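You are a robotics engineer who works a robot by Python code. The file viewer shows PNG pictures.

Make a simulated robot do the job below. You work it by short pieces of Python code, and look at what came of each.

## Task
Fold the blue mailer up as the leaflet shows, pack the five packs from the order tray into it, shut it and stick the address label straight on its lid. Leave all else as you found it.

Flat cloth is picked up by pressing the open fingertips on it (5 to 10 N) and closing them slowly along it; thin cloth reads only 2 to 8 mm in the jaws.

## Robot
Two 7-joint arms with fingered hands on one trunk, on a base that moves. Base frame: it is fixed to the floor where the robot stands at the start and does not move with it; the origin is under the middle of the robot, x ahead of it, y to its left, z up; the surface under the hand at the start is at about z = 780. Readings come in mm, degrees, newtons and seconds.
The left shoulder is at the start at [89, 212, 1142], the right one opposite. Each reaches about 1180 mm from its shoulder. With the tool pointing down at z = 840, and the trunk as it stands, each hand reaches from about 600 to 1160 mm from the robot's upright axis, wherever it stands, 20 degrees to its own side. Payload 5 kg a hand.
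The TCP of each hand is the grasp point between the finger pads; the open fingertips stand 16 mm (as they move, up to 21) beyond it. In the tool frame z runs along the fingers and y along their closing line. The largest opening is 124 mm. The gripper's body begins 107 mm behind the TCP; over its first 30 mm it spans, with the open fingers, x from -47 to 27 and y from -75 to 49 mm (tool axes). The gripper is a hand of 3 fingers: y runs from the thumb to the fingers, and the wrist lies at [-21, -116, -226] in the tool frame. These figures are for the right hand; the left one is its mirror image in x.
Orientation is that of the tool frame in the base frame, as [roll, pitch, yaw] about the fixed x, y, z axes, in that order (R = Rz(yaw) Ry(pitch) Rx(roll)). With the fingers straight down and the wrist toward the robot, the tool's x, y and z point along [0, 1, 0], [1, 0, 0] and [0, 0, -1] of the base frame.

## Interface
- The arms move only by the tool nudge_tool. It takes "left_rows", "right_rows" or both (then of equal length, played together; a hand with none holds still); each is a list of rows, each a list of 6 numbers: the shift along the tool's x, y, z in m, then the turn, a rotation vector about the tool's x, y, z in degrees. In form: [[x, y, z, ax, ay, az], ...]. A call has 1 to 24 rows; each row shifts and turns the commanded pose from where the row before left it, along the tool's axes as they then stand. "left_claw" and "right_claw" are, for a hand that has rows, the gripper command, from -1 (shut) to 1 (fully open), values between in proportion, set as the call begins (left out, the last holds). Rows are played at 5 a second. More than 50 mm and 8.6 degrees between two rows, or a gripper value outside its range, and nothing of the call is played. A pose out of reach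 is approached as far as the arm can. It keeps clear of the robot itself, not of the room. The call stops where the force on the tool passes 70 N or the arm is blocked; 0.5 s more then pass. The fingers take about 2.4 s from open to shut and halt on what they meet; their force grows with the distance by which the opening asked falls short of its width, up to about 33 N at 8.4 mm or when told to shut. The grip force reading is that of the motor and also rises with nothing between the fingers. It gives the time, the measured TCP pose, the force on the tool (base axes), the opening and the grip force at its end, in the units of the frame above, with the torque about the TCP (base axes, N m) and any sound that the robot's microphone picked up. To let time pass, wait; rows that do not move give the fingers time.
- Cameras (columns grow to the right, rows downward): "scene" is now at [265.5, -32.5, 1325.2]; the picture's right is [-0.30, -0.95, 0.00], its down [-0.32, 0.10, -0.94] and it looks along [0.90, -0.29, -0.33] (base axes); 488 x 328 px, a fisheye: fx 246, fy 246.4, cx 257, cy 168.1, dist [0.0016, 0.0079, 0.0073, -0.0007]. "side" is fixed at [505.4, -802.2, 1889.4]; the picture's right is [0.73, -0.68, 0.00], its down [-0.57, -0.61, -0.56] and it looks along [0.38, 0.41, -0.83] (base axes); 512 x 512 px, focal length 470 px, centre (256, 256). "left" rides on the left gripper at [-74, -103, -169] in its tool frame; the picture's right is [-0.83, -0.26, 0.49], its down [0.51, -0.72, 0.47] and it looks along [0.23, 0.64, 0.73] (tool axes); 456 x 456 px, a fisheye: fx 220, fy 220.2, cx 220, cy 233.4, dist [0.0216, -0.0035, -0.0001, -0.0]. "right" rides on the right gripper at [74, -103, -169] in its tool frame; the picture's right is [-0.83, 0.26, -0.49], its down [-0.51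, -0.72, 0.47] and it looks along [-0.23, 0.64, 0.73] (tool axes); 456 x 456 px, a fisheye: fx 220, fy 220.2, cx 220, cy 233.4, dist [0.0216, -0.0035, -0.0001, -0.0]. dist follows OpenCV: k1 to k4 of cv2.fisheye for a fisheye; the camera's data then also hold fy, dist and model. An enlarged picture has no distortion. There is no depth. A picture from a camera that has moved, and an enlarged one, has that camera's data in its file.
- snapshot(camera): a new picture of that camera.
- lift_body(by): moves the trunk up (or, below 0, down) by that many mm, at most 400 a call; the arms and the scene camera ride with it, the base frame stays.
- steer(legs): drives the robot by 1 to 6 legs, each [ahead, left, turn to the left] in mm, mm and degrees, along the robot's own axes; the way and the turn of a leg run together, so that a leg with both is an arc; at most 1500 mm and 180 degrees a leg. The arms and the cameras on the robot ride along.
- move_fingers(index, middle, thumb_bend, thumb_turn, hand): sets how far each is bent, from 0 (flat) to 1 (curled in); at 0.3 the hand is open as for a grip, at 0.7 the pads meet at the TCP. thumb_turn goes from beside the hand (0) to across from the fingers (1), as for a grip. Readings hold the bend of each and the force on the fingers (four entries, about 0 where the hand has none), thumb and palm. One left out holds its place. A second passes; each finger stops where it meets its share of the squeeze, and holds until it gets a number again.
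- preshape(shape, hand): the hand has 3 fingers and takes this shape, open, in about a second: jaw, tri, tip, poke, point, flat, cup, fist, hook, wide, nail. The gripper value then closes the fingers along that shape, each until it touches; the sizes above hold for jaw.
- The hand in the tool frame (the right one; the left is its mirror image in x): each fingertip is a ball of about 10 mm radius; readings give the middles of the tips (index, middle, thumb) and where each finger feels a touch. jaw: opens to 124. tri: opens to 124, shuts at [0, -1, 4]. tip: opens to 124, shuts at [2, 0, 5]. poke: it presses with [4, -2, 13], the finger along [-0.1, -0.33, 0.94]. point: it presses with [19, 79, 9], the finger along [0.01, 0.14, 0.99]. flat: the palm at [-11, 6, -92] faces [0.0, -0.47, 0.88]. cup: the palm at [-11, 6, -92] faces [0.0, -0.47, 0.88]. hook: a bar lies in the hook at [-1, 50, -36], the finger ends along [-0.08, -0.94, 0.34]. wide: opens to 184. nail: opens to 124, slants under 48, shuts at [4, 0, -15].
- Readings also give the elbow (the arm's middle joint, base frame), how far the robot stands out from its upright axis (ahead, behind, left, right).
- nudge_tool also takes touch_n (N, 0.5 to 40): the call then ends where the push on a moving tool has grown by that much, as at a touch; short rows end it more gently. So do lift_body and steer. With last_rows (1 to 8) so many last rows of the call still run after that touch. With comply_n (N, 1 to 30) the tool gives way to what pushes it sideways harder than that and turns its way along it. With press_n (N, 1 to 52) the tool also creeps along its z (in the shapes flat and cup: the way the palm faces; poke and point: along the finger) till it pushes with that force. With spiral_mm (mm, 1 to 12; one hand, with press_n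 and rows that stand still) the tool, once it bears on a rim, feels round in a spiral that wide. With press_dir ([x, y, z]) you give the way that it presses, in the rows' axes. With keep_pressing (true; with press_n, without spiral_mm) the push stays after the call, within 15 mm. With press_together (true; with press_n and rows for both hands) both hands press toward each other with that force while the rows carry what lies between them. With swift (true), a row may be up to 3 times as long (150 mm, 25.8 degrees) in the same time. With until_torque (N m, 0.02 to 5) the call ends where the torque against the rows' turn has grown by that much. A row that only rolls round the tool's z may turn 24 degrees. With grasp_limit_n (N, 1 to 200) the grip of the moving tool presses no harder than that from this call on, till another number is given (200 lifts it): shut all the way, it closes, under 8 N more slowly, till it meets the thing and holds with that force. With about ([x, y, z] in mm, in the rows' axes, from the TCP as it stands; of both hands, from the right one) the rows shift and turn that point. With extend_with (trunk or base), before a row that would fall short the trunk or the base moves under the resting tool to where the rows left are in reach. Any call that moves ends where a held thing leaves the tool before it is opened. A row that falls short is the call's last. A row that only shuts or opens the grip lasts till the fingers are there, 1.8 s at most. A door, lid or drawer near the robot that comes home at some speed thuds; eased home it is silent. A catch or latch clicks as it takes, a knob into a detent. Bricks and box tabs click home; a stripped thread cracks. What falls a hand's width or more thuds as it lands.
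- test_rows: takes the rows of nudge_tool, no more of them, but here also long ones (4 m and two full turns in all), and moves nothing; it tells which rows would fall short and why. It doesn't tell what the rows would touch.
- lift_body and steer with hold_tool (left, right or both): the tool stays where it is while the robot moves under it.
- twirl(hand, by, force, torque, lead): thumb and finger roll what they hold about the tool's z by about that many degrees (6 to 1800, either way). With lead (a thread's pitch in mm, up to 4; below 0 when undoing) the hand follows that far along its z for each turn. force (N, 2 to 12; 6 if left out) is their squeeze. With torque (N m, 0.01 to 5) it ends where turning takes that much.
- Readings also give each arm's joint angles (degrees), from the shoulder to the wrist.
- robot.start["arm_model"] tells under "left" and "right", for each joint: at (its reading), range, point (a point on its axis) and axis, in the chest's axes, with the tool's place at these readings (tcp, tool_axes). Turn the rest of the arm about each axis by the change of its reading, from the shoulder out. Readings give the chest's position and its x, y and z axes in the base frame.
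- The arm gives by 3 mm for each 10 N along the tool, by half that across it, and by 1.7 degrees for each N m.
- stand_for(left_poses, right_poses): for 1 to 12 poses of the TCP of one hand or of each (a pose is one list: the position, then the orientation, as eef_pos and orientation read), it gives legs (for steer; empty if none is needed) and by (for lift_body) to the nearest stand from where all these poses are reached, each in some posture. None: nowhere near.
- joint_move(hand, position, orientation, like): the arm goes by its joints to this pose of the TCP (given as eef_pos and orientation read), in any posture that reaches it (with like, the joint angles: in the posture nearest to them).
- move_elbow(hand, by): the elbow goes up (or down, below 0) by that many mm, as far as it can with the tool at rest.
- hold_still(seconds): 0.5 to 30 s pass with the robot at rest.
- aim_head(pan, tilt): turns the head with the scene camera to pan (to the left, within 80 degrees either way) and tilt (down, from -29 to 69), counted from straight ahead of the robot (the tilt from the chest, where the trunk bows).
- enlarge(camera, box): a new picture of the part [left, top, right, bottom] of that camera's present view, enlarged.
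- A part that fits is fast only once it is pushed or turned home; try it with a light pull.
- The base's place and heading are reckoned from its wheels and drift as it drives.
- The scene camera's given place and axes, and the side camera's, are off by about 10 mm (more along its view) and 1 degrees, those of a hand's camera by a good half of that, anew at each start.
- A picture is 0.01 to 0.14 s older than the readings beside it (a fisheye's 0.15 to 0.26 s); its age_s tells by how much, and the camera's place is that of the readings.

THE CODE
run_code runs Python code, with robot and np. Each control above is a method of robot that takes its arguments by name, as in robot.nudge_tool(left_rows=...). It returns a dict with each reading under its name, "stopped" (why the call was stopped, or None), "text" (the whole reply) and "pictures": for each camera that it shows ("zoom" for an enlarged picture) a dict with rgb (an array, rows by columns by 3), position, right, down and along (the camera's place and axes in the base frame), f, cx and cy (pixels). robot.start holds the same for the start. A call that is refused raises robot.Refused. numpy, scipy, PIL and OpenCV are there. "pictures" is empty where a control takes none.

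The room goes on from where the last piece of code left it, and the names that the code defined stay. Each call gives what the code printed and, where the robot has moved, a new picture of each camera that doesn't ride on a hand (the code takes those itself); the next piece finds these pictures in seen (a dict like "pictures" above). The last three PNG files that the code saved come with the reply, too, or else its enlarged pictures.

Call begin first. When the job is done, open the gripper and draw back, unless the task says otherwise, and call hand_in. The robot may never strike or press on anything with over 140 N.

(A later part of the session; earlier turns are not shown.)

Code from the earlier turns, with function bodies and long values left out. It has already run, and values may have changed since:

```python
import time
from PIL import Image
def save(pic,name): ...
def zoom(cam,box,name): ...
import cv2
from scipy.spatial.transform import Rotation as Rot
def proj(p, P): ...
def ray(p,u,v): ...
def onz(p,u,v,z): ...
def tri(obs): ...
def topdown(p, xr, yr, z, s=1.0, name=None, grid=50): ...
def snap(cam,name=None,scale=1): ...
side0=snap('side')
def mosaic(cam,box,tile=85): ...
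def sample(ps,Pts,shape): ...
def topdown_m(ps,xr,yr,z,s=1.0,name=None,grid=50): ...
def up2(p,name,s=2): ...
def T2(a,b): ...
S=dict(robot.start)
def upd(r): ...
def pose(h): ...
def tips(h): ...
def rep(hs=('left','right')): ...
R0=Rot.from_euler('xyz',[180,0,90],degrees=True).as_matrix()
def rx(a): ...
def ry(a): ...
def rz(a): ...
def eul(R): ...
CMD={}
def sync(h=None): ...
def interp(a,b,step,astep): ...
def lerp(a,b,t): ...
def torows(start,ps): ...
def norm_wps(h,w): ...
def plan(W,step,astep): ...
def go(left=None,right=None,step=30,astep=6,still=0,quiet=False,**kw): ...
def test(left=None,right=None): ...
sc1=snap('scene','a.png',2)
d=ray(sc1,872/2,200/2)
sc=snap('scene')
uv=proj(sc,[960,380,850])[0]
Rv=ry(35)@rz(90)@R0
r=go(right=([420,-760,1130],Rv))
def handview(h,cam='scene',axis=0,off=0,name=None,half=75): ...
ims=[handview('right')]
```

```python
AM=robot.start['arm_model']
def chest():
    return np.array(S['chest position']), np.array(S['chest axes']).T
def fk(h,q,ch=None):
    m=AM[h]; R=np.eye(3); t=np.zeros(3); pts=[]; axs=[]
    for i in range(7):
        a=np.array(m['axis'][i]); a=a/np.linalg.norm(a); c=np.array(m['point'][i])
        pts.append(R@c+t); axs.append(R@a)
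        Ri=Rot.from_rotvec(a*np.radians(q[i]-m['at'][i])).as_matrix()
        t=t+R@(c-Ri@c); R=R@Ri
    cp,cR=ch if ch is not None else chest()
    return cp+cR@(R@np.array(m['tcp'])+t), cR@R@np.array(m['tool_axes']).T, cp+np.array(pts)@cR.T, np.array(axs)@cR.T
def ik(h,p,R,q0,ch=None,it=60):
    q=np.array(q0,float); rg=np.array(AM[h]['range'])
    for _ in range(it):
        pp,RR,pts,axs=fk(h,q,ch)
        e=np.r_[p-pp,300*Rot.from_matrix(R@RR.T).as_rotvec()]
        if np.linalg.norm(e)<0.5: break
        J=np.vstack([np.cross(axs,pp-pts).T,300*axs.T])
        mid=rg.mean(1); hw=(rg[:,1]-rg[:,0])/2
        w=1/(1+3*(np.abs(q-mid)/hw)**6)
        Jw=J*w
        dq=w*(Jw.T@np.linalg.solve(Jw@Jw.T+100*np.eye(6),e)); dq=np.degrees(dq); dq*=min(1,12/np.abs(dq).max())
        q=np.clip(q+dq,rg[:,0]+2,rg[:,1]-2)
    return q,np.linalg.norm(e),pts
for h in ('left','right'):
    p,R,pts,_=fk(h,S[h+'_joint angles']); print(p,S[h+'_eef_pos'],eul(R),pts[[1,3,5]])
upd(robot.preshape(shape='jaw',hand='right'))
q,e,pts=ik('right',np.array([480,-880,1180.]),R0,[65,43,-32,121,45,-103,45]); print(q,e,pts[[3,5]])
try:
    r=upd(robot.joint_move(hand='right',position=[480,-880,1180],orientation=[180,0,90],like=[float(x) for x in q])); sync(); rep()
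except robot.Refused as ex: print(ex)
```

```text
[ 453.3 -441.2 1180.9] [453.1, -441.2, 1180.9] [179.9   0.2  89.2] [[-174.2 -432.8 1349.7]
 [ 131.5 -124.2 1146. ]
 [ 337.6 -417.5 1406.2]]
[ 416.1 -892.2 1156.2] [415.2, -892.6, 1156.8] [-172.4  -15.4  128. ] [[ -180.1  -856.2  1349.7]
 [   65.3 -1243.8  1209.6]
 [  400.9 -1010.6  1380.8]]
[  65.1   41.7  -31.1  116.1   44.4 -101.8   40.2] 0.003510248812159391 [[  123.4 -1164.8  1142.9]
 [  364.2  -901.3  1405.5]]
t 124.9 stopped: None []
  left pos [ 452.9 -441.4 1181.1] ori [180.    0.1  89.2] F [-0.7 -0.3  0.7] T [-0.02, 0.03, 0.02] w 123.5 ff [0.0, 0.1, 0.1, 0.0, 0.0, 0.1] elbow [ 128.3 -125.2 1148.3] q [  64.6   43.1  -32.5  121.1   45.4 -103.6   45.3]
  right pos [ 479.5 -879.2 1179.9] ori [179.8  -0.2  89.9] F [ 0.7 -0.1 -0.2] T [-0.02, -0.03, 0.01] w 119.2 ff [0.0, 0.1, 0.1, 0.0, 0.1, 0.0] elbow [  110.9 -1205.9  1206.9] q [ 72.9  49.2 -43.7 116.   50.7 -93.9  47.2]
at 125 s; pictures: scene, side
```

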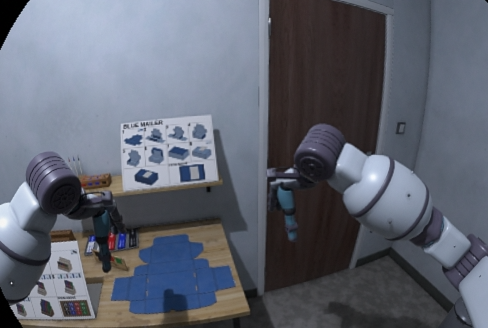

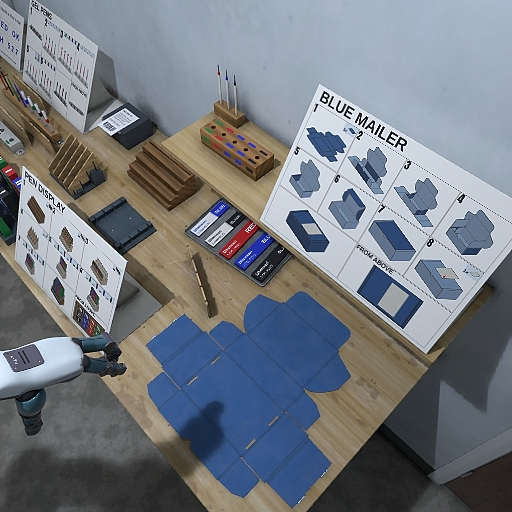

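```python
def seg(a,b,n): return np.linspace(np.array(a,float),np.array(b,float),n)
def handspheres(h,ft=None):
    m=np.array([1 if h=='right' else -1,1,1.]); ft=np.array(ft if ft is not None else S[h+'_fingertips'])*m
    L=[(np.array([[-21,-116,-226.],[5,-116,-226],[-47,-116,-226]]),45,'wrist'),(seg([-12,-80,-165],[-8,-45,-135],3),36,'palm'),
       (seg([12,-45,-135],[12,35,-95],4),20,'palm'),(seg([-20,-45,-135],[-20,35,-95],4),20,'palm'),(np.array([[74,-103,-172.],[45,-108,-195]]),24,'cam'),
       (seg([10,45,-90],ft[0],7),11,'index'),(seg([-16,45,-90],ft[1],7),11,'middle'),(seg([8,-35,-105],ft[2],8)[:4],22,'thumb'),(seg([8,-35,-105],ft[2],8)[4:],12,'thumb')]
    P=np.vstack([l[0] for l in L])*m; r=np.concatenate([[l[1]]*len(l[0]) for l in L]); nm=sum([[l[2]]*len(l[0]) for l in L],[])
    return P,r,nm
def quad(a,b,c,d,n=24):
    a,b,c,d=map(lambda v:np.array(v,float),(a,b,c,d)); u,v=np.meshgrid(np.linspace(0,1,n),np.linspace(0,1,n)); u=u.reshape(-1,1); v=v.reshape(-1,1)
    return (a*(1-u)+b*u)*(1-v)+(d*(1-u)+c*u)*v
from scipy.spatial import cKDTree
OBS={'board':np.vstack([quad([500,203,780],[520,-215,780],[676,-218,1046],[650,204,1048]),quad([700,210,780],[720,-205,780],[676,-218,1046],[650,204,1048])]),
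     'shelf':np.vstack([quad([885,-27,z],[910,-800,z],[1140,-800,z],[1140,-27,z],40) for z in (1085,1110)]+[quad([920,-368,1110],[922,-785,1110],[1080,-785,1380],[1080,-368,1380])]),
     'divider':quad([790,-318,780],[875,-130,780],[875,-130,840],[790,-318,840],16),
     'wall':quad([1130,600,780],[1130,-1500,780],[1130,-1500,1500],[1130,600,1500],50)}
TREES={k:cKDTree(v) for k,v in OBS.items()}
TAB=dict(x0=490,y0=-800,z=780)
def bodyspheres(h,p,R,pts):
    P,r,nm=handspheres(h); P=p+P@R.T
    fa=seg(pts[3],pts[5],8)[:-1]; ua=seg(pts[1],pts[3],5)
    return np.vstack([P,fa,ua]),np.r_[r,[55,55,60,72,76,70,50],[58]*5],nm+['forearm']*7+['upper']*5
def clearance(P):
    out={}; B={}
    for h in P:
        q=np.array(S[h+'_joint angles']); B[h]=[]
        for p,R in P[h]:
            q,e,pts=ik(h,p,R,q); C,r,nm=bodyspheres(h,p,R,pts); B[h].append((C,r,nm))
            for k,t in TREES.items():
                d=t.query(C)[0]-r; i=d.argmin()
                if d[i]<out.get((h,k),(1e9,))[0]: out[(h,k)]=(round(d[i]),nm[i])
            dd=np.stack([np.maximum(TAB['x0']-C[:,0],0),np.maximum(TAB['y0']-C[:,1],0),np.maximum(np.maximum(C[:,2]-TAB['z'],TAB['z']-30-C[:,2]),0)],-1)
            d=np.linalg.norm(dd,axis=1)-r; d[[n in('index','middle','thumb') for n in nm]]=999; i=d.argmin()
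            if d[i]<out.get((h,'table'),(1e9,))[0]: out[(h,'table')]=(round(d[i]),nm[i])
        out[(h,'q')]=(np.round(q),round(e),np.round(pts[3]))
    for h in ('left','right'):
        if h not in B:
            p,R,pts,_=fk(h,S[h+'_joint angles']); B[h]=[bodyspheres(h,p,R,pts)]*len(next(iter(P.values())))
    best=(1e9,)
    for (C,r,nm),(C2,r2,nm2) in zip(B['left'],B['right']):
        d=np.linalg.norm(C[:,None]-C2[None],axis=2)-r[:,None]-r2[None]; i,j=np.unravel_index(d.argmin(),d.shape)
        if d[i,j]<best[0]: best=(round(d[i,j]),nm[i],nm2[j])
    out[('both','hands')]=best
    return out
def check(left=None,right=None,show=True,lim=25):
    W={h:norm_wps(h,w) for h,w in (('left',left),('right',right)) if w is not None}
    P=plan(dict(W),30,8); c=clearance(P)
    n=max(len(w) for w in W.values()); W={h:w+[w[-1]]*(n-len(w)) for h,w in W.items()}
    if n>24:
        idx=np.unique(np.round(np.linspace(0,n-1,24)).astype(int)); W={h:[w[i] for i in idx] for h,w in W.items()}
    t=robot.test_rows(**{h+'_rows':torows(CMD[h],W[h]) for h in W})['text']
    ok='every row is in reach' in t
    near={k:v for k,v in c.items() if k[1]!='q' and v[0]<(lim if not show else 90)}
    if show or not ok or near: print('check:',t.split('\n')[0] if ok else t, near, {k[0]:v for k,v in c.items() if k[1]=='q'} if show else '')
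    return ok and all(v[0]>=lim for k,v in c.items() if k[1]!='q')
def mv(left=None,right=None,lim=25,**kw):
    if not check(left,right,show=False,lim=lim): raise RuntimeError('check failed')
    return go(left,right,**kw)
def look(cam,pts,margin=10):
    p=snap(cam); uv=proj(p,pts); H,W=p['rgb'].shape[:2]
    lo=uv.min(0)-margin; hi=uv.max(0)+margin; s=int(min(max(hi-lo),H,W,300)); c=(lo+hi)/2
    s=max(s,40)
    x0=int(np.clip(c[0]-s/2,0,W-s)); y0=int(np.clip(c[1]-s/2,0,H-s))
    z=robot.enlarge(camera=cam,box=[x0,y0,x0+s,y0+s])['pictures']['zoom']; z['cam']=cam; z['raw']=p; p['cam']=cam
    return z
blankpts=[[550,-350,780],[550,-690,780],[1030,-420,780],[1030,-600,780],[690,-260,780],[690,-780,780]]
CAL=[]
upd(robot.aim_head(pan=5,tilt=28))
CAL.append(look('scene',blankpts))
for pr_,pl_ in [(([540,-760,1000],R0),([480,-380,1050],R0)),(([620,-780,960],rz(40)@R0),([500,-400,1000],rz(-30)@R0)),(([560,-800,900],rz(10)@ry(-25)@R0),([520,-380,920],ry(-25)@R0))]:
    mv(left=pl_,right=pr_)
    CAL+= [look('right',blankpts),look('left',blankpts)]
ims=[topdown_m([c],(460,1100),(-840,-200),781,0.8) for c in CAL]
Image.fromarray(np.vstack([np.hstack(ims[:4]),np.hstack(ims[4:]+[ims[0]*0])])).save('a.png')
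```

```text
t 128.3 stopped: None []
  left pos [ 477.4 -380.2 1049.1] ori [-179.9    0.    89.8] F [ 0.  -0.4  0.1] T [0.03, 0.02, 0.0] w 123.5 ff [0.0, 0.1, 0.1, 0.0, 0.0, 0.1] elbow [  52.5  -89.3 1104.6] q [ 51.   48.7 -31.7 115.9  40.  -86.6  40.4]
  right pos [ 540.2 -760.3  998.2] ori [-179.8    0.1   89.9] F [-0.4  0.1  0. ] T [-0.02, -0.03, 0.04] w 119.2 ff [0.1, 0.0, 0.0, 0.0, 0.1, 0.0] elbow [  150.7 -1111.2  1119. ] q [ 65.8  34.9 -54.9 103.8  32.8 -83.9  51.7]
   err left [-2.6 -0.2 -0.9] 0.2
   err right [ 0.2 -0.3 -1.8] 0.2
t 130.9 stopped: None []
  left pos [ 500.7 -401.1  997.5] ori [-179.8    0.    60.1] F [-0.2  0.7 -0.5] T [0.0, -0.03, 0.01] w 123.5 ff [0.1, 0.0, 0.0, 0.0, 0.0, 0.0] elbow [  55.3  -87.3 1106. ] q [ 51.4  48.9 -35.1 106.4  56.6 -71.    8. ]
  right pos [ 619.4 -779.8  958.7] ori [-179.9   -0.2  130.2] F [-0.2 -0.5 -0.1] T [-0.04, 0.0, -0.01] w 119.2 ff [0.0, 0.0, 0.0, 0.1, 0.0, 0.0] elbow [  169.1 -1104.6  1144.3] q [ 70.3  34.1 -56.1  81.   63.9 -61.1  -4.7]
   err left [ 0.7 -1.1 -2.5] 0.2
   err right [-0.6  0.2 -1.3] 0.3
t 133.3 stopped: None []
  left pos [ 520.7 -380.7  918.7] ori [155.2   0.2  90.2] F [0.1 0.  0.1] T [-0.05, 0.0, 0.01] w 123.5 ff [0.1, 0.0, 0.0, 0.0, 0.0, 0.1] elbow [ -52.  -138.   995.7] q [ 26.9  40.2 -24.  112.4   5.4 -53.6  43. ]
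  right pos [ 559.9 -801.5  900.2] ori [155.3   0.  100.2] F [-0.2 -0.3  0.7] T [0.0, -0.02, 0.0] w 119.2 ff [0.0, 0.0, 0.0, 0.1, 0.0, 0.0] elbow [   22.6 -1135.7  1018.1] q [ 41.7  38.  -43.1 104.3   7.6 -47.9  44.9]
   err left [ 0.7 -0.7 -1.3] 0.3
   err right [-0.1 -1.5  0.2] 0.4
at 133 s; pictures: scene, side
```

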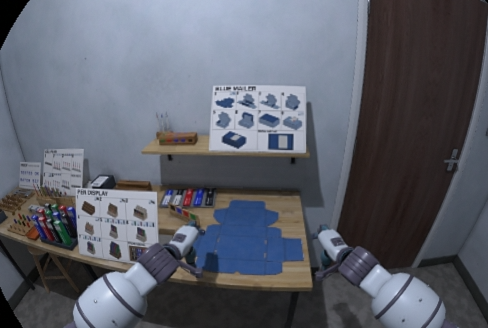

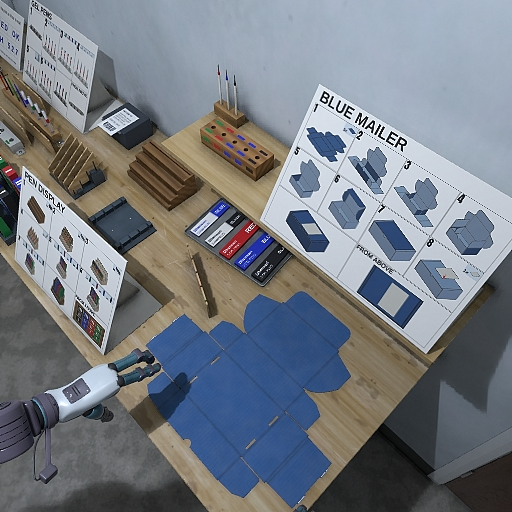

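View /workdir/runs/start0/a.png

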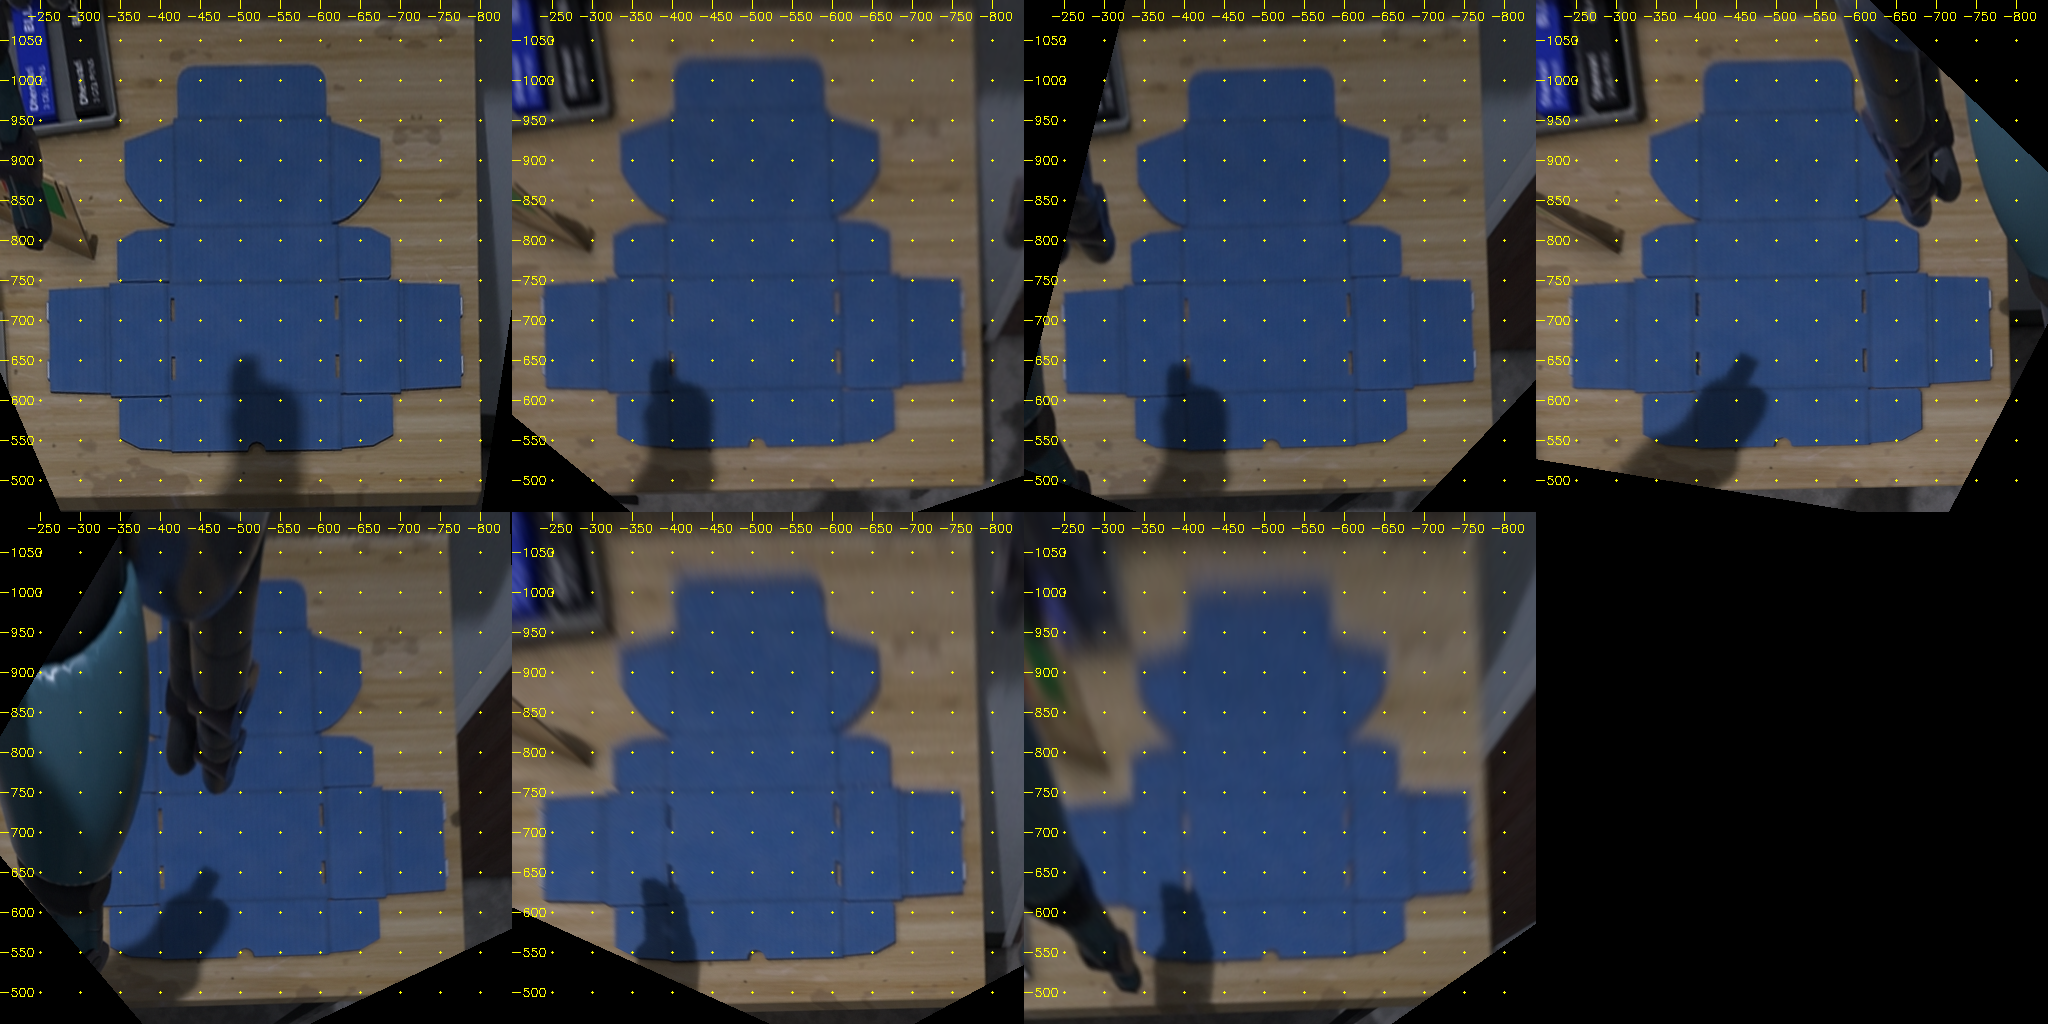

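```python
from scipy.optimize import least_squares
def blue(im):
    f=im.astype(np.float32); b=(f[...,2]-f[...,0])/(f.sum(-1)+15); return np.clip((b-0.0)/0.2,0,1)
XR,YR=(460,1100),(-840,-200)
psb=mosaic('side',[135,280,370,512])
ref=topdown_m(psb,XR,YR,781,2,grid=0); refb=blue(ref)
fpx=[(394,236),(783,226),(420,115),(755,108),(272,297),(275,389),(907,281),(910,373),(256,546),(935,529),(240,650),(246,930),(957,632),(965,913),(96,919),(90,668),(1108,643),(1114,895),(269,1033),(946,1017),(607,1045),(396,713),(400,859),(802,703),(806,849),(392,503),(797,494)]
F0=np.array([[1080-r/2,-220-c/2] for c,r in fpx])
OBSV=[]
sidez=dict(side0); sidez['cam']='side'
for j,f in enumerate(F0):
    OBSV.append((sidez,j,proj(sidez,[f[0],f[1],781])[0]))
for c in CAL:
    im=topdown_m([c],XR,YR,781,2,grid=0); b=blue(im); n=0
    for j,f in enumerate(F0):
        r0=int(round((XR[1]-f[0])*2)); c0=int(round((YR[1]-f[1])*2)); w=36; m=56
        T=cv2.GaussianBlur(refb,(0,0),2)[r0-w:r0+w+1,c0-w:c0+w+1]
        if c0-w-m<0 or c0+w+m+1>b.shape[1]: continue
        res=cv2.matchTemplate(b[r0-w-m:r0+w+m+1,c0-w-m:c0+w+m+1],T,cv2.TM_CCOEFF_NORMED); _,sc_,_,loc=cv2.minMaxLoc(res)
        if sc_>(0.95 if not 21<=j<=24 else 0.75):
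            q=[f[0]-(loc[1]-m)/2,f[1]-(loc[0]-m)/2,781]; OBSV.append((c,j,proj(c,q)[0])); n+=1
    print(c['cam'],n)
CAMS=['side','scene','left','right']
def camframe(p):
    b=p.get('raw',p); return np.stack([b['right'],b['down'],b['along']],1)
def corr(p,x):
    C=camframe(p); D=C@Rot.from_rotvec(np.radians(x[3:])).as_matrix()@C.T; q=dict(p)
    q['position']=p['position']+C@x[:3]
    for k in('right','down','along'): q[k]=D@p[k]
    return q
def resid(x,zt=None):
    cx=x[:24].reshape(4,6); z=x[24]; P=x[25:].reshape(-1,2); out=[]; cache={}
    for p,j,uv in OBSV:
        if id(p) not in cache: cache[id(p)]=corr(p,cx[CAMS.index(p['cam'])])
        q=cache[id(p)]; X=np.r_[P[j],z]; d=np.linalg.norm(X-q['position'])
        out.append((proj(q,X)[0]-uv)*d/q['f']/0.7)
    pri=cx/np.array([[20,20,20,1.2,1.2,1.2],[10,10,10,1,1,1],[5,5,5,.6,.6,.6],[5,5,5,.6,.6,.6]])
    return np.r_[np.concatenate(out),pri.ravel(),(z-ZT[0])/ZT[1]]
ZT=(781.5,4)
sol=least_squares(resid,np.r_[np.zeros(24),781,F0.ravel()],loss='soft_l1')
print(sol.x[:24].reshape(4,6).round(2),sol.x[24],np.median(np.abs(sol.fun))*0.7,np.sort(np.abs(sol.fun))[-10:]*0.7)
```

```text
scene 24
right 22
left 24
right 21
left 16
right 19
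left 13
[[-14.7  18.8  11.4   1.1   0.1  -0.3]
 [  4.7   8.6  26.9   0.4  -0.9  -0.2]
 [ 11.8  -5.3   5.3   0.3  -1.    0.1]
 [ -3.3   0.3  12.5   0.5   0.4  -0.3]] 781.9021435442035 0.382653052180331 [23.7 25.6 26.4 27.  28.9 29.  32.8 33.8 37.9 46. ]
at 133 s; pictures: 162_zoom.png, 163_zoom.png, 164_zoom.png
```

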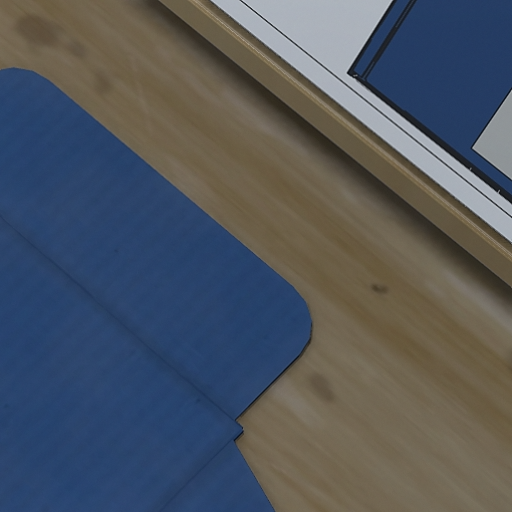

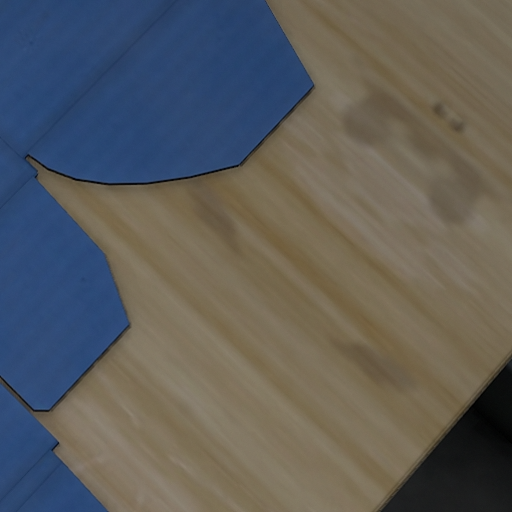

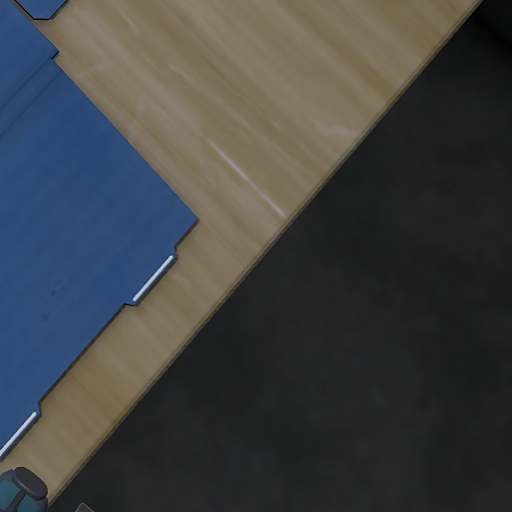

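```python
def tiny():
    Image.fromarray(np.zeros((8,8,3),np.uint8)).save('t.png')
Pf=sol.x[25:].reshape(-1,2); print(Pf[21:25],Pf[21:25].mean(0))
bc=Pf[21:25].mean(0)
Rh=rz(-55)@R0
check(left=[([bc[0],bc[1],900],Rh),([bc[0],bc[1],800],Rh)],right=[([520,-900,950],rz(10)@ry(-25)@R0)])
mv(left=[([600,-450,950],rz(-30)@R0),([bc[0],bc[1],900],Rh),([bc[0],bc[1],825],Rh)],right=[([520,-900,950],rz(10)@ry(-25)@R0)])
r=go(left=([bc[0],bc[1],785],Rh),step=2,touch_n=2.5); print(r['text']); print(tips('left'))
```

```text
[[ 720.1 -407.3]
 [ 647.5 -410. ]
 [ 725.1 -608.5]
 [ 653.  -610.8]] [ 686.4 -509.1]
check: every row is in reach {} {'left': (array([ 69.,  21., -53.,  46.,  78., -55., -47.]), 0, array([ 215., -296., 1105.])), 'right': (array([ 39.,  52., -39., 113.,  16., -45.,  45.]), 0, array([  -28., -1220.,  1077.]))}
t 137.5 stopped: None []
  left pos [ 686.7 -512.9  823.9] ori [-179.8    0.1   34.9] F [-0.2 -0.4 -0.6] T [0.03, -0.01, -0.04] w 123.5 ff [0.1, 0.1, 0.0, 0.0, 0.0, 0.1] elbow [ 210.9 -300.8 1096.8] q [ 67.1  19.5 -44.8  48.5  70.7 -59.4 -45.8]
  right pos [ 521.2 -902.2  949.2] ori [155.3   0.  100.2] F [ 0.5 -0.2  0.3] T [-0.04, 0.0, 0.02] w 119.2 ff [0.1, 0.1, 0.0, 0.0, 0.0, 0.0] elbow [  -27.8 -1218.   1077.1] q [ 38.8  51.9 -38.6 112.1  17.1 -45.   44.8]
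   err left [ 0.3 -3.8 -1.1] 0.2
   err right [ 1.2 -2.2 -0.8] 0.4
t 140.9 stopped: stopped in row 15 (left hand): the force on the tool changed by as much as was asked; the commanded pose now lies on the row's line, as far along as the tool got []
  left pos [ 688.1 -512.4  798.9] ori [-180.     0.2   34.9] F [0.  0.6 1. ] T [-0.08, -0.03, -0.01] w 123.5 ff [0.0, 0.8, 0.0, 0.1, 0.0, 0.1] elbow [ 213.4 -313.2 1091.4] q [ 66.4  18.2 -44.2  45.2  71.1 -57.6 -48.9]
   err left [0. 0. 0.] 0.0
clock: 140.9
left_eef_pos: [688.1, -512.4, 798.9]
left_orientation: [-180.0, 0.2, 34.9]
left_contact_force: [0.0, 0.6, 1.0]
left_torque: [-0.08, -0.03, -0.01]
left_width: 123.5
left_grip_force: 0.0
left_shape: jaw
left_bend: [0.3, 0.3, 0.3, 0.97]
left_finger forces: [0.0, 0.8, 0.0, 0.1, 0.0, 0.1]
left_fingertips: [[-8.9, 71.6, 4.1], [15.4, 72.1, 4.7], [0.7, -71.8, 1.0]]
left_touch: [-, [11.4, 74.8, 16.2], -]
left_joint angles: [66.4, 18.2, -44.2, 45.2, 71.1, -57.6, -48.9]
left_elbow: [213.4, -313.2, 1091.4]
right_eef_pos: [520.9, -902.5, 949.3]
right_orientation: [155.3, 0.0, 100.2]
right_contact_force: [-0.3, 0.1, -0.1]
right_torque: [-0.02, 0.01, -0.01]
right_width: 119.2
right_grip_force: 0.1
right_shape: jaw
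right_bend: [0.3, 0.3, 0.17, 0.98]
right_finger forces: [0.0, 0.0, 0.0, 0.0, 0.0, 0.1]
right_fingertips: [[9.6, 69.6, 4.2], [-16.2, 70.3, 5.6], [1.1, -72.0, 2.3]]
right_joint angles: [38.8, 51.9, -38.6, 112.2, 17.1, -45.0, 44.8]
right_elbow: [-27.8, -1218.0, 1077.1]
left joints allow a turn about the tool's z of: [20.0, -140.0]
trunk travel left (down, up): [-534.0, 30.0]
robot x, y, heading: [-207.2, -645.5, -0.7]
stands out: [970.0, 260.0, 428.0, 671.0]
chest position: [-197.1, -644.4, 1354.2]
chest axes: [[0.9717, -0.0136, -0.2357], [0.014, 0.9999, 0.0], [0.2357, -0.0033, 0.9718]]
head pan, tilt: [4.9, 27.9]
stopped in row 15 (left hand): the force on the tool changed by as much as was asked; the commanded pose now lies on the row's line, as far along as the tool got
[[ 721.8 -576.2  794.8]
 [ 742.  -562.7  794.1]
 [ 647.6 -453.1  797.9]]
at 141 s; pictures: scene, side
```

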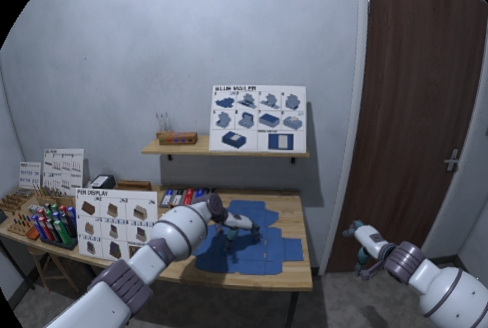

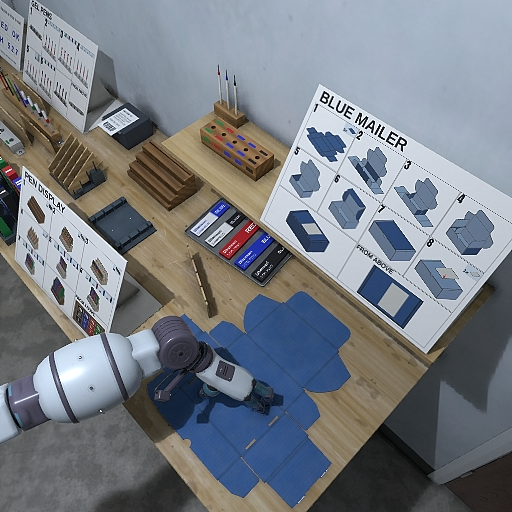

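```python
ZT=(782.5,0.3)
rr=np.linalg.norm(sol.fun[:2*len(OBSV)].reshape(-1,2),axis=1)*0.7
OBSV=[o for o,e in zip(OBSV,rr) if e<2.5]; print(len(rr),len(OBSV))
sol=least_squares(resid,sol.x,loss='soft_l1'); CX={c:sol.x[:24].reshape(4,6)[i] for i,c in enumerate(CAMS)}
print(CX,sol.x[24],np.sqrt(np.mean(sol.fun[:2*len(OBSV)]**2))*0.7)
def cal(p,cam=None): 
    q=corr(p,CX[cam or p['cam']]); return q
def calz(zs,cam,raw):
    out=[]
    for z in zs:
        z=dict(z); z['raw']=raw; out.append(corr(z,CX[cam]))
    return out
psbc=calz(psb,'side',side0)
topdown_m(psbc,(460,1060),(-820,-220),782.5,2,'a.png')
Rh2=Rh@rx(-1.4)
go(left=(CMD['left'][0]+[0,0,0.5],Rh2),quiet=True)
r=go(left=(None,None),still=4,press_n=8); print(S.get('left_touch')); sync('left')
p0=CMD['left'][0].copy()
r=go(left=(p0+[-60,-70,0],None),step=8,press_n=8); sync('left'); print(S.get('left_touch'))
```

```text
166 143
{'side': array([-7.8,  7.1, 10.9,  0.5, -0.2, -0.2]), 'scene': array([ 1.7,  2. , 24.8,  0.2, -0.8, -0.3]), 'left': array([ 7. , -5.7,  3.5,  0.2, -0.7,  0.1]), 'right': array([-2.4, -1.1, 11.1,  0.4,  0.3, -0.4])} 782.0006581141425 0.5176874859975881
t 142.9 stopped: None []
  left pos [ 687.7 -512.2  796.6] ori [178.2  -0.4  35. ] F [-1.2  0.4  9.9] T [-0.07, -0.12, 0.0] w 123.4 ff [0.0, 5.5, 0.0, 0.1, 3.8, 0.1] elbow [ 210.  -313.9 1088.6] q [ 65.6  18.3 -43.3  45.4  71.8 -56.3 -50.3]
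   err left [-0.4  0.2 -2.8] 0.6
[None, [11.4, 73.4, 15.1], [0.2, -73.2, 11.0]]
t 145.8 stopped: None []
  left pos [ 629.7 -580.9  795.9] ori [178.1  -0.4  35.2] F [0.5 3.6 9.4] T [-0.16, -0.24, 0.06] w 116.6 ff [0.0, 6.5, 0.1, 0.1, 2.4, 0.0] elbow [ 168.3 -291.9 1048.7] q [ 59.2  20.8 -45.8  63.1  63.9 -55.6 -34.8]
   err left [ 2.   1.3 -0.7] 0.2
[None, [11.3, 73.7, 16.2], [0.0, -71.6, 10.8]]
at 146 s; pictures: scene, side, a.png
```

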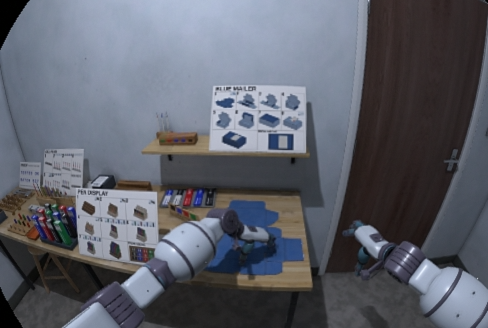

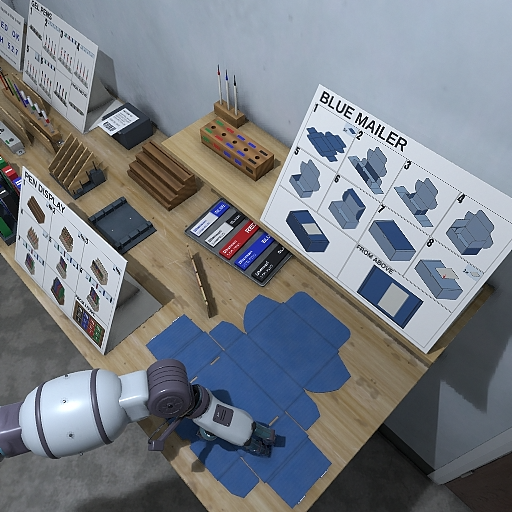

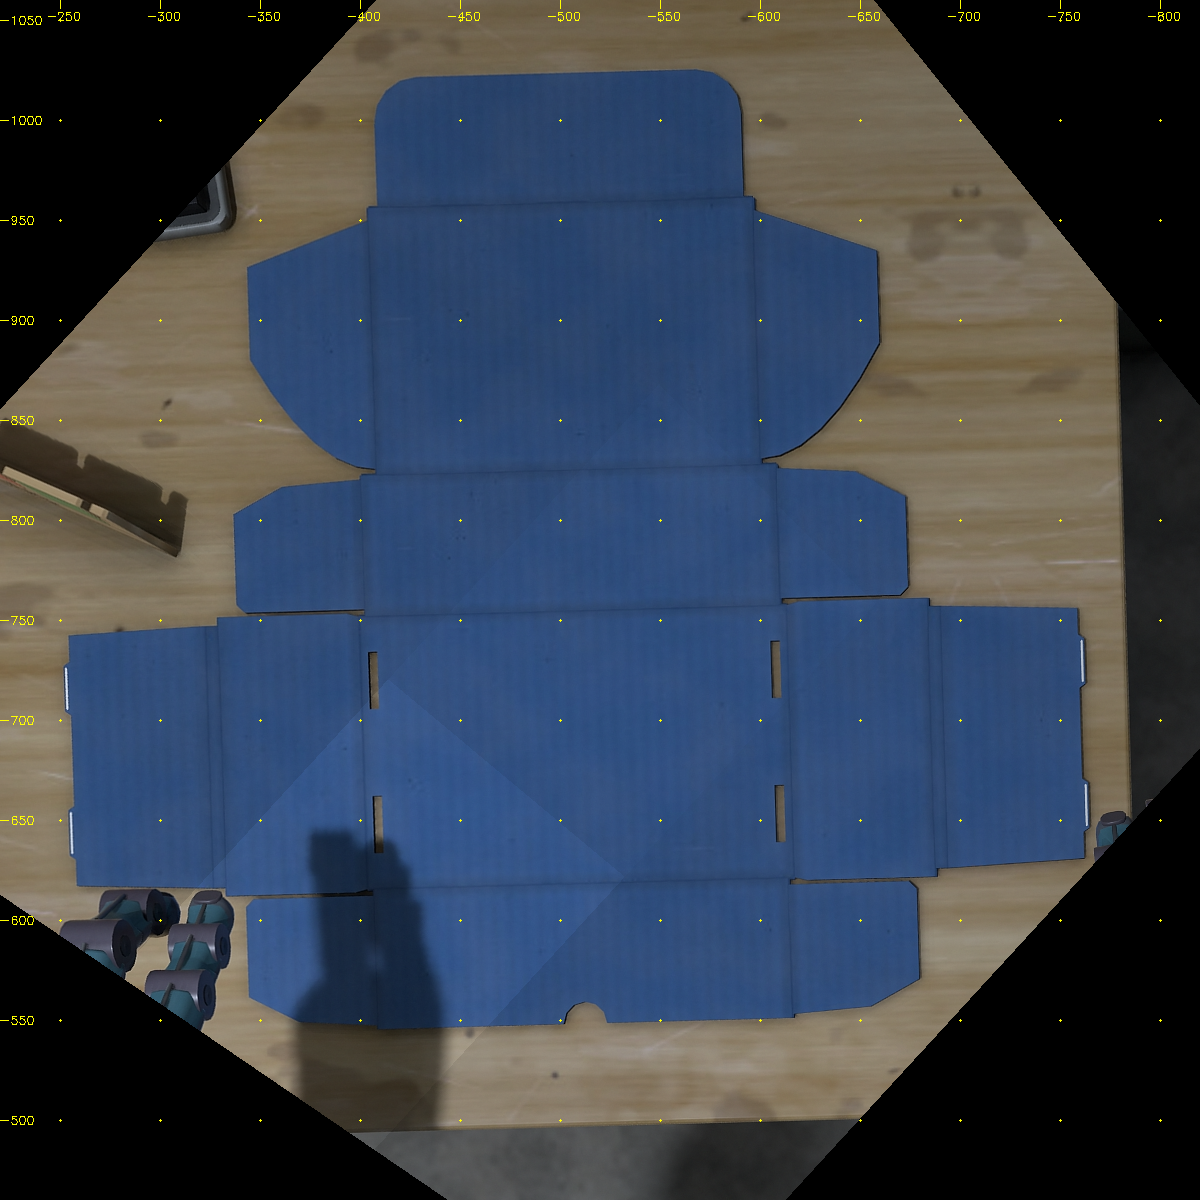

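```python
def shape(h,s,wait=2):
    upd(robot.preshape(shape=s,hand=h)); upd(robot.hold_still(seconds=wait)); print(h,s,S[h+'_fingertips'])
def at(pt,R,off):  # TCP pose that puts tool point off at pt
    return (np.array(pt,float)-R@np.array(off,float),R)
go(left=(CMD['left'][0]+[0,0,60],None),quiet=True)
shape('left','flat')
ft=np.array(S['left_fingertips']); mid=ft[:2].mean(0)
Rf=rz(-30)@R0
# roll so both tips are level
d=ft[1]-ft[0]; a=np.degrees(np.arctan2(d[2],d[0])); Rf=Rf@ry(a); print(a,(Rf@ft.T).T)
mv(left=[at([690,-500,850],Rf,mid),at([690,-500,802],Rf,mid)])
r=go(left=at([690,-500,785],Rf,mid),step=2,touch_n=2.5); print(S.get('left_touch'),tips('left'))
pd=[float(x) for x in CMD['left'][1].T@[0,0,-1]]
r=go(left=(None,None),still=4,press_n=6,press_dir=pd); print(S.get('left_touch'),S['left_fingertips']); sync('left')
r=go(left=(CMD['left'][0]+[-25,-30,0],None),step=5,press_n=6,press_dir=pd); sync('left'); print(S.get('left_touch'),S['left_fingertips'])
```

```text
left flat [[-15.8, 111.2, -20.9], [14.5, 130.8, -23.3], [-51.8, 69.6, -58.5]]
-4.528824236932543 [[ 89.3 -67.8  22.1]
 [121.4 -51.3  22.1]
 [ 36.8 -75.5  62.4]]
t 155.3 stopped: None []
  left pos [ 582.5 -441.4  778. ] ori [-179.5    4.4   59.9] F [ 0.2  0.  -0.2] T [0.02, 0.0, 0.0] w 0.0 ff [0.0, 0.0, 0.1, 0.1, 0.1, 0.0] elbow [  89.2 -194.8 1031.1] q [ 49.   33.  -39.8  76.3  54.4 -53.9  -7.7]
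   err left [-2.2 -0.9 -1.9] 0.5
t 157.3 stopped: stopped in row 7 (left hand): the force on the tool changed by as much as was asked; the commanded pose now lies on the row's line, as far along as the tool got []
  left pos [ 582.5 -439.8  768.4] ori [179.9   4.4  59.9] F [ 0.1 -0.2  1.1] T [-0.05, -0.15, 0.0] w 0.0 ff [0.1, 0.9, 0.0, 0.0, 0.0, 0.0] elbow [  88.2 -197.5 1026.4] q [ 48.4  32.9 -39.7  75.7  54.4 -52.5  -8.4]
   err left [0. 0. 0.] 0.0
[None, [15.8, 130.6, -16.4], None] [[ 672.3 -507.5  793. ]
 [ 703.8 -491.3  790.7]
 [ 619.  -515.4  830.8]]
t 158.8 stopped: None []
  left pos [ 582.8 -441.   765.4] ori [179.5   4.6  59.9] F [1.2 0.3 3.8] T [-0.2, -0.51, 0.08] w 0.0 ff [0.8, 3.6, 0.0, 0.0, 0.0, 0.0] elbow [  86.8 -196.3 1020.5] q [ 48.   32.7 -39.5  75.4  54.7 -51.7  -8.8]
   err left [ 0.3 -1.2 -3. ] 0.4
[[-14.9, 114.0, -15.5], [16.3, 131.5, -18.5], None] [[-16.0, 113.7, -24.0], [14.5, 132.7, -25.0], [-51.8, 69.6, -58.5]]
t 160.9 stopped: None []
  left pos [ 560.6 -470.2  765. ] ori [178.9   4.5  60.4] F [2.1 1.5 5.1] T [-0.27, -0.62, 0.29] w 0.0 ff [0.1, 5.3, 0.0, 0.1, 0.0, 0.1] elbow [  71.2 -200.1 1012. ] q [ 45.6  32.7 -39.8  80.7  50.1 -52.   -3.1]
   err left [ 2.8  0.8 -0.4] 0.8
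[None, [16.0, 131.1, -16.9], None] [[-15.8, 114.3, -25.6], [14.3, 131.3, -23.7], [-51.8, 69.6, -58.5]]
at 161 s; pictures: scene, side
```

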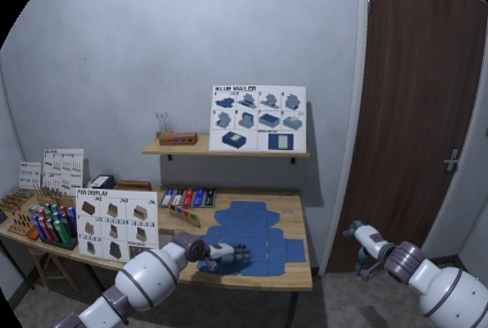

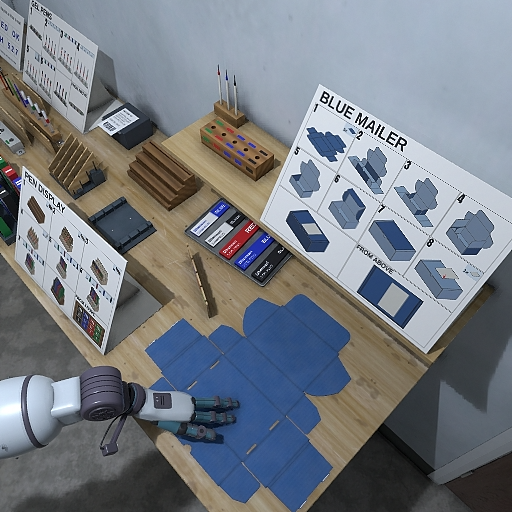

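```python
go(left=(CMD['left'][0]+[-20,20,70],None),quiet=True)
def px2uv(L):
    P=np.array([[1060-r/2,-220-c/2] for c,r in L])-[686.5,-509.0]; return P@rz(1.6)[:2,:2]
for n,L in dict(base=[(786,602),(794,878),(360,616),(368,892)],front=[(373,893),(378,1028),(790,880),(794,1016)],back=[(361,475),(778,464),(365,617),(782,605)],lid=[(376,474),(762,464),(368,207),(755,197)],tuck=[(378,206),(375,120),(420,77),(700,70),(741,110)],dust=[(368,222),(248,268),(251,360),(290,422),(320,450),(350,466),(376,469),(877,251),(880,343)],bear=[(361,480),(283,487),(234,514),(237,605),(246,613),(364,610),(906,497)],fear=[(373,895),(255,898),(247,908),(250,997),(300,1021),(378,1025),(919,978)],side=[(218,618),(226,896),(930,598),(937,876),(205,627),(69,636),(78,886),(1078,608),(1085,858),(65,668),(66,710)]).items():
    print(n,px2uv(L).round(1).tolist())
```

```text
base [[69.6, -106.0], [-68.5, -106.1], [68.5, 107.1], [-69.5, 107.0]]
front [[-70.1, 104.5], [-137.7, 103.9], [-69.4, -104.1], [-137.5, -104.2]]
back [[139.0, 104.7], [138.7, -103.9], [67.9, 104.6], [68.1, -103.9]]
lid [[139.3, 97.1], [138.9, -95.9], [272.8, 97.4], [272.4, -96.1]]
tuck [[273.2, 92.4], [316.2, 92.7], [337.1, 69.6], [336.7, -70.4], [316.1, -90.4]]
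dust [[265.3, 97.6], [244.0, 158.2], [198.0, 158.0], [166.5, 139.4], [152.0, 124.8], [143.6, 110.0], [141.8, 97.1], [243.7, -156.4], [197.7, -156.6]]
bear [[136.5, 104.7], [134.1, 143.8], [121.3, 168.7], [75.7, 168.5], [71.6, 164.1], [71.5, 105.0], [120.4, -167.4]]
fear [[-71.1, 104.5], [-71.0, 163.5], [-75.8, 167.7], [-120.4, 167.4], [-133.1, 142.8], [-136.2, 103.8], [-120.2, -167.2]]
side [[69.5, 178.1], [-69.6, 178.0], [69.6, -178.0], [-69.5, -177.6], [65.2, 184.8], [62.6, 252.9], [-62.5, 251.8], [62.5, -251.8], [-62.6, -251.9], [46.6, 255.3], [25.6, 255.4]]
at 162 s; pictures: scene, side
```

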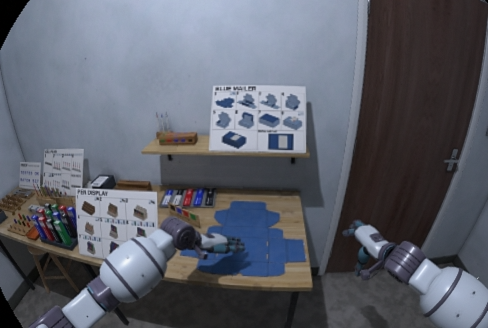

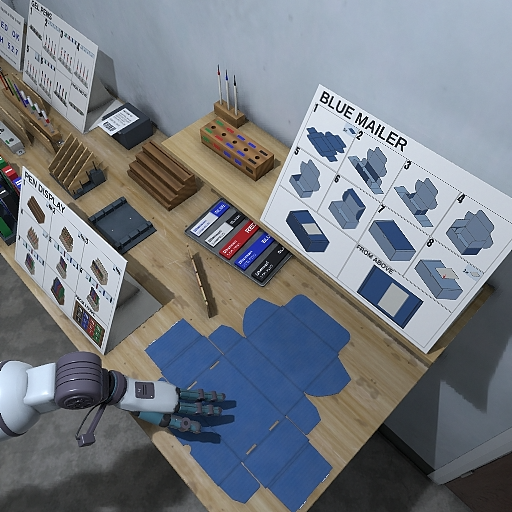

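```python
PAN={}
def addp(n,par,pt,ax,poly): PAN[n]=(par,np.array(pt+[0.]),np.array(ax,float),np.c_[np.array(poly,float),np.zeros(len(poly))])
addp('base',None,[0,0],[0,0,1],[(-68.8,-106.5),(68.3,-106.5),(68.3,106.5),(-68.8,106.5)])
addp('F','base',[-68.8,0],[0,1,0],[(-68.8,104.2),(-137.6,104.2),(-137.6,10.5),(-130,7),(-127,0),(-130,-7),(-137.6,-10.5),(-137.6,-104.2),(-68.8,-104.2)])
addp('B','base',[68.3,0],[0,-1,0],[(68.3,104.3),(139,104.3),(139,-104.3),(68.3,-104.3)])
addp('lid','B',[139,0],[0,-1,0],[(139,96.7),(272.7,96.7),(272.7,-96.7),(139,-96.7)])
addp('T','lid',[272.7,0],[0,-1,0],[(272.7,91.5),(314,91.5),(325,88.5),(334,80),(337,68.5),(337,-68.5),(334,-80),(325,-88.5),(314,-91.5),(272.7,-91.5)])
for s,n in ((1,'L'),(-1,'R')):
    M=lambda L:[(a,s*b) for a,b in L]
    addp('d'+n,'lid',[0,s*96.7],[s,0,0],M([(265.5,96.7),(244,157.3),(198,157.3),(181,149),(166.5,139),(152,124.3),(143.6,109.5),(141.8,96.7)]))
    addp('eB'+n,'B',[0,s*104.3],[s,0,0],M([(136.5,104.3),(134,143.3),(121,168),(75.7,168),(71.6,163.6),(71.5,104.3)]))
    addp('eF'+n,'F',[0,s*104.2],[s,0,0],M([(-71.3,104.2),(-71.3,163.5),(-75.8,167.5),(-120.4,167.4),(-133.1,142.8),(-136,104.2)]))
    addp('s'+n,'base',[0,s*106.5],[s,0,0],M([(69.5,106.5),(69.5,178),(-69.5,178),(-69.5,106.5)]))
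    addp('p'+n,'s'+n,[0,s*178],[s,0,0],M([(65.3,178),(65.3,183.7),(-65.3,183.7),(-65.3,178)]))
    addp('i'+n,'p'+n,[0,s*183.7],[s,0,0],M([(65.3,183.7),(62.5,252),(50,252),(48,255.3),(24,255.3),(22,252),(-22,252),(-24,255.3),(-48,255.3),(-50,252),(-62.5,252),(-65.3,183.7)]))
BX=dict(x=686.5,y=-509.,z=782.,yaw=1.6,roll=0.,pitch=0.); BX.update({k:0. for k in PAN if k!='base'})
def frames(b):
    Fr={'base':(rz(b['yaw'])@ry(b['pitch'])@rx(b['roll']),np.array([b['x'],b['y'],b['z']]))}
    for n,(par,pt,ax,poly) in PAN.items():
        if par is None: continue
        R,t=Fr[par]; Ri=cv2.Rodrigues(ax*np.radians(b[n]))[0]; Fr[n]=(R@Ri,t+R@(pt-Ri@pt))
    return Fr
def polys(b):
    Fr=frames(b); return {n:PAN[n][3]@Fr[n][0].T+Fr[n][1] for n in PAN}
def W(n,u,v,w=0,b=None,**kw):  # world point of flat coords (u,v), w above the inner face
    b=dict(b or BX); b.update(kw); R,t=frames(b)[n]; return R@np.array([u,v,w],float)+t
def robotmask(p,grow=6):
    m=np.zeros(p['rgb'].shape[:2],np.uint8)
    for h in('left','right'):
        _,_,pts,_=fk(h,S[h+'_joint angles']); C,r,nm=bodyspheres(h,*pose(h),pts)
        for c,rr in zip(C,r):
            d=c-p['position']; z=d@p['along']
            if z>rr*0.5 and np.linalg.norm(d)>rr+grow+5:
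                uv=proj(p,c)[0]
                if np.abs(uv).max()<5000: cv2.circle(m,(int(uv[0]),int(uv[1])),int((rr+grow)*p['f']/z*np.linalg.norm(d)/z),1,-1)
    return m
def view(cam,pts=None,margin=8):
    if pts is None: pts=np.vstack(list(polys(BX).values()))
    p=snap(cam); uv=proj(cal(p,cam),pts); H,Wd=p['rgb'].shape[:2]
    lo=np.maximum(uv.min(0)-margin,0); hi=np.minimum(uv.max(0)+margin,[Wd,H]); s=int(min(max(hi-lo),H,Wd,300)); c=(lo+hi)/2; s=max(s,40)
    x0=int(np.clip(c[0]-s/2,0,Wd-s)); y0=int(np.clip(c[1]-s/2,0,H-s))
    z=robot.enlarge(camera=cam,box=[x0,y0,x0+s,y0+s])['pictures']['zoom']; z['cam']=cam; z['raw']=p
    z=cal(z); z['blue']=blue(z['rgb']); z['free']=1-robotmask(z).astype(np.float32); return z
def silh(p,b):
    m=np.zeros(p['rgb'].shape[:2],np.uint8)
    for n,P in polys(b).items():
        uv=np.clip(proj(p,P),-5000,5000); cv2.fillPoly(m,[np.round(uv*16).astype(np.int32)],255,cv2.LINE_AA,4)
    return m.astype(np.float32)/255
def cost(b,V): 
    c=0
    for p in V:
        if 'wt' not in p: p['wt']=(1-2*np.clip(p['blue']*1.2-0.1,0,1))*p['free']
        c+=(cv2.erode(silh(p,b),np.ones((2,2)))*p['wt']).sum() if False else (silh(p,b)*p['wt']).sum()
    return c
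def fit(V,keys,b=None,steps=(12,6,3,1.5,0.7),apply=True):
    b=dict(b or BX); c=cost(b,V)
    for s in steps:
        for it in range(12):
            imp=False
            for k in keys:
                ks=k if isinstance(k,tuple) else (k,)
                for sg in(1,-1):
                    n=dict(b)
                    for kk in ks: n[kk]+=sg*s*(0.3 if kk in('yaw','roll','pitch') else 1)
                    cn=cost(n,V)
                    if cn<c-0.5: b,c,imp=n,cn,True; break
            if not imp: break
    if apply: BX.update(b)
    print({kk:round(b[kk],1) for k in keys for kk in (k if isinstance(k,tuple) else (k,))}); return b
def overlay(V,name='a.png',b=None,draw=True,size=640,pts=None):
    ims=[]
    for p in V:
        s=size/p['rgb'].shape[0]; im=cv2.resize(p['rgb'].astype(np.uint8),None,fx=s,fy=s,interpolation=cv2.INTER_CUBIC)
        im=(255*(im/255.)**0.75).astype(np.uint8)
        if draw:
            for n,P in polys(b or BX).items():
                uv=(np.clip(proj(p,P),-5000,5000)+0.5)*s-0.5; cv2.polylines(im,[np.round(uv*16).astype(np.int32)],True,(255,255,0),1,cv2.LINE_AA,4)
        if pts is not None:
            for uv in proj(p,pts)*s: cv2.circle(im,(int(uv[0]),int(uv[1])),3,(255,0,0),-1)
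        ims.append(im)
    Image.fromarray(np.hstack(ims)).save(name)
V=[view('side'),view('scene')]; t=time.time(); fit(V,['x','y','yaw']); print(time.time()-t); overlay(V)
# bench edges
print(onz(psbc[0],0,0,781)*0, 'edge pts', px2uv([(400,1132),(640,1117),(1118,320),(1131,810)])@rz(-1.6)[:2,:2]+[686.5,-509])
```

```text
{'x': 679.0, 'y': -515.7, 'yaw': 2.3}
0.2369856834411621
[ 0. -0.  0.] edge pts [[ 494.  -420. ]
 [ 501.5 -540. ]
 [ 900.  -779. ]
 [ 655.  -785.5]]
at 162 s; pictures: a.png
```

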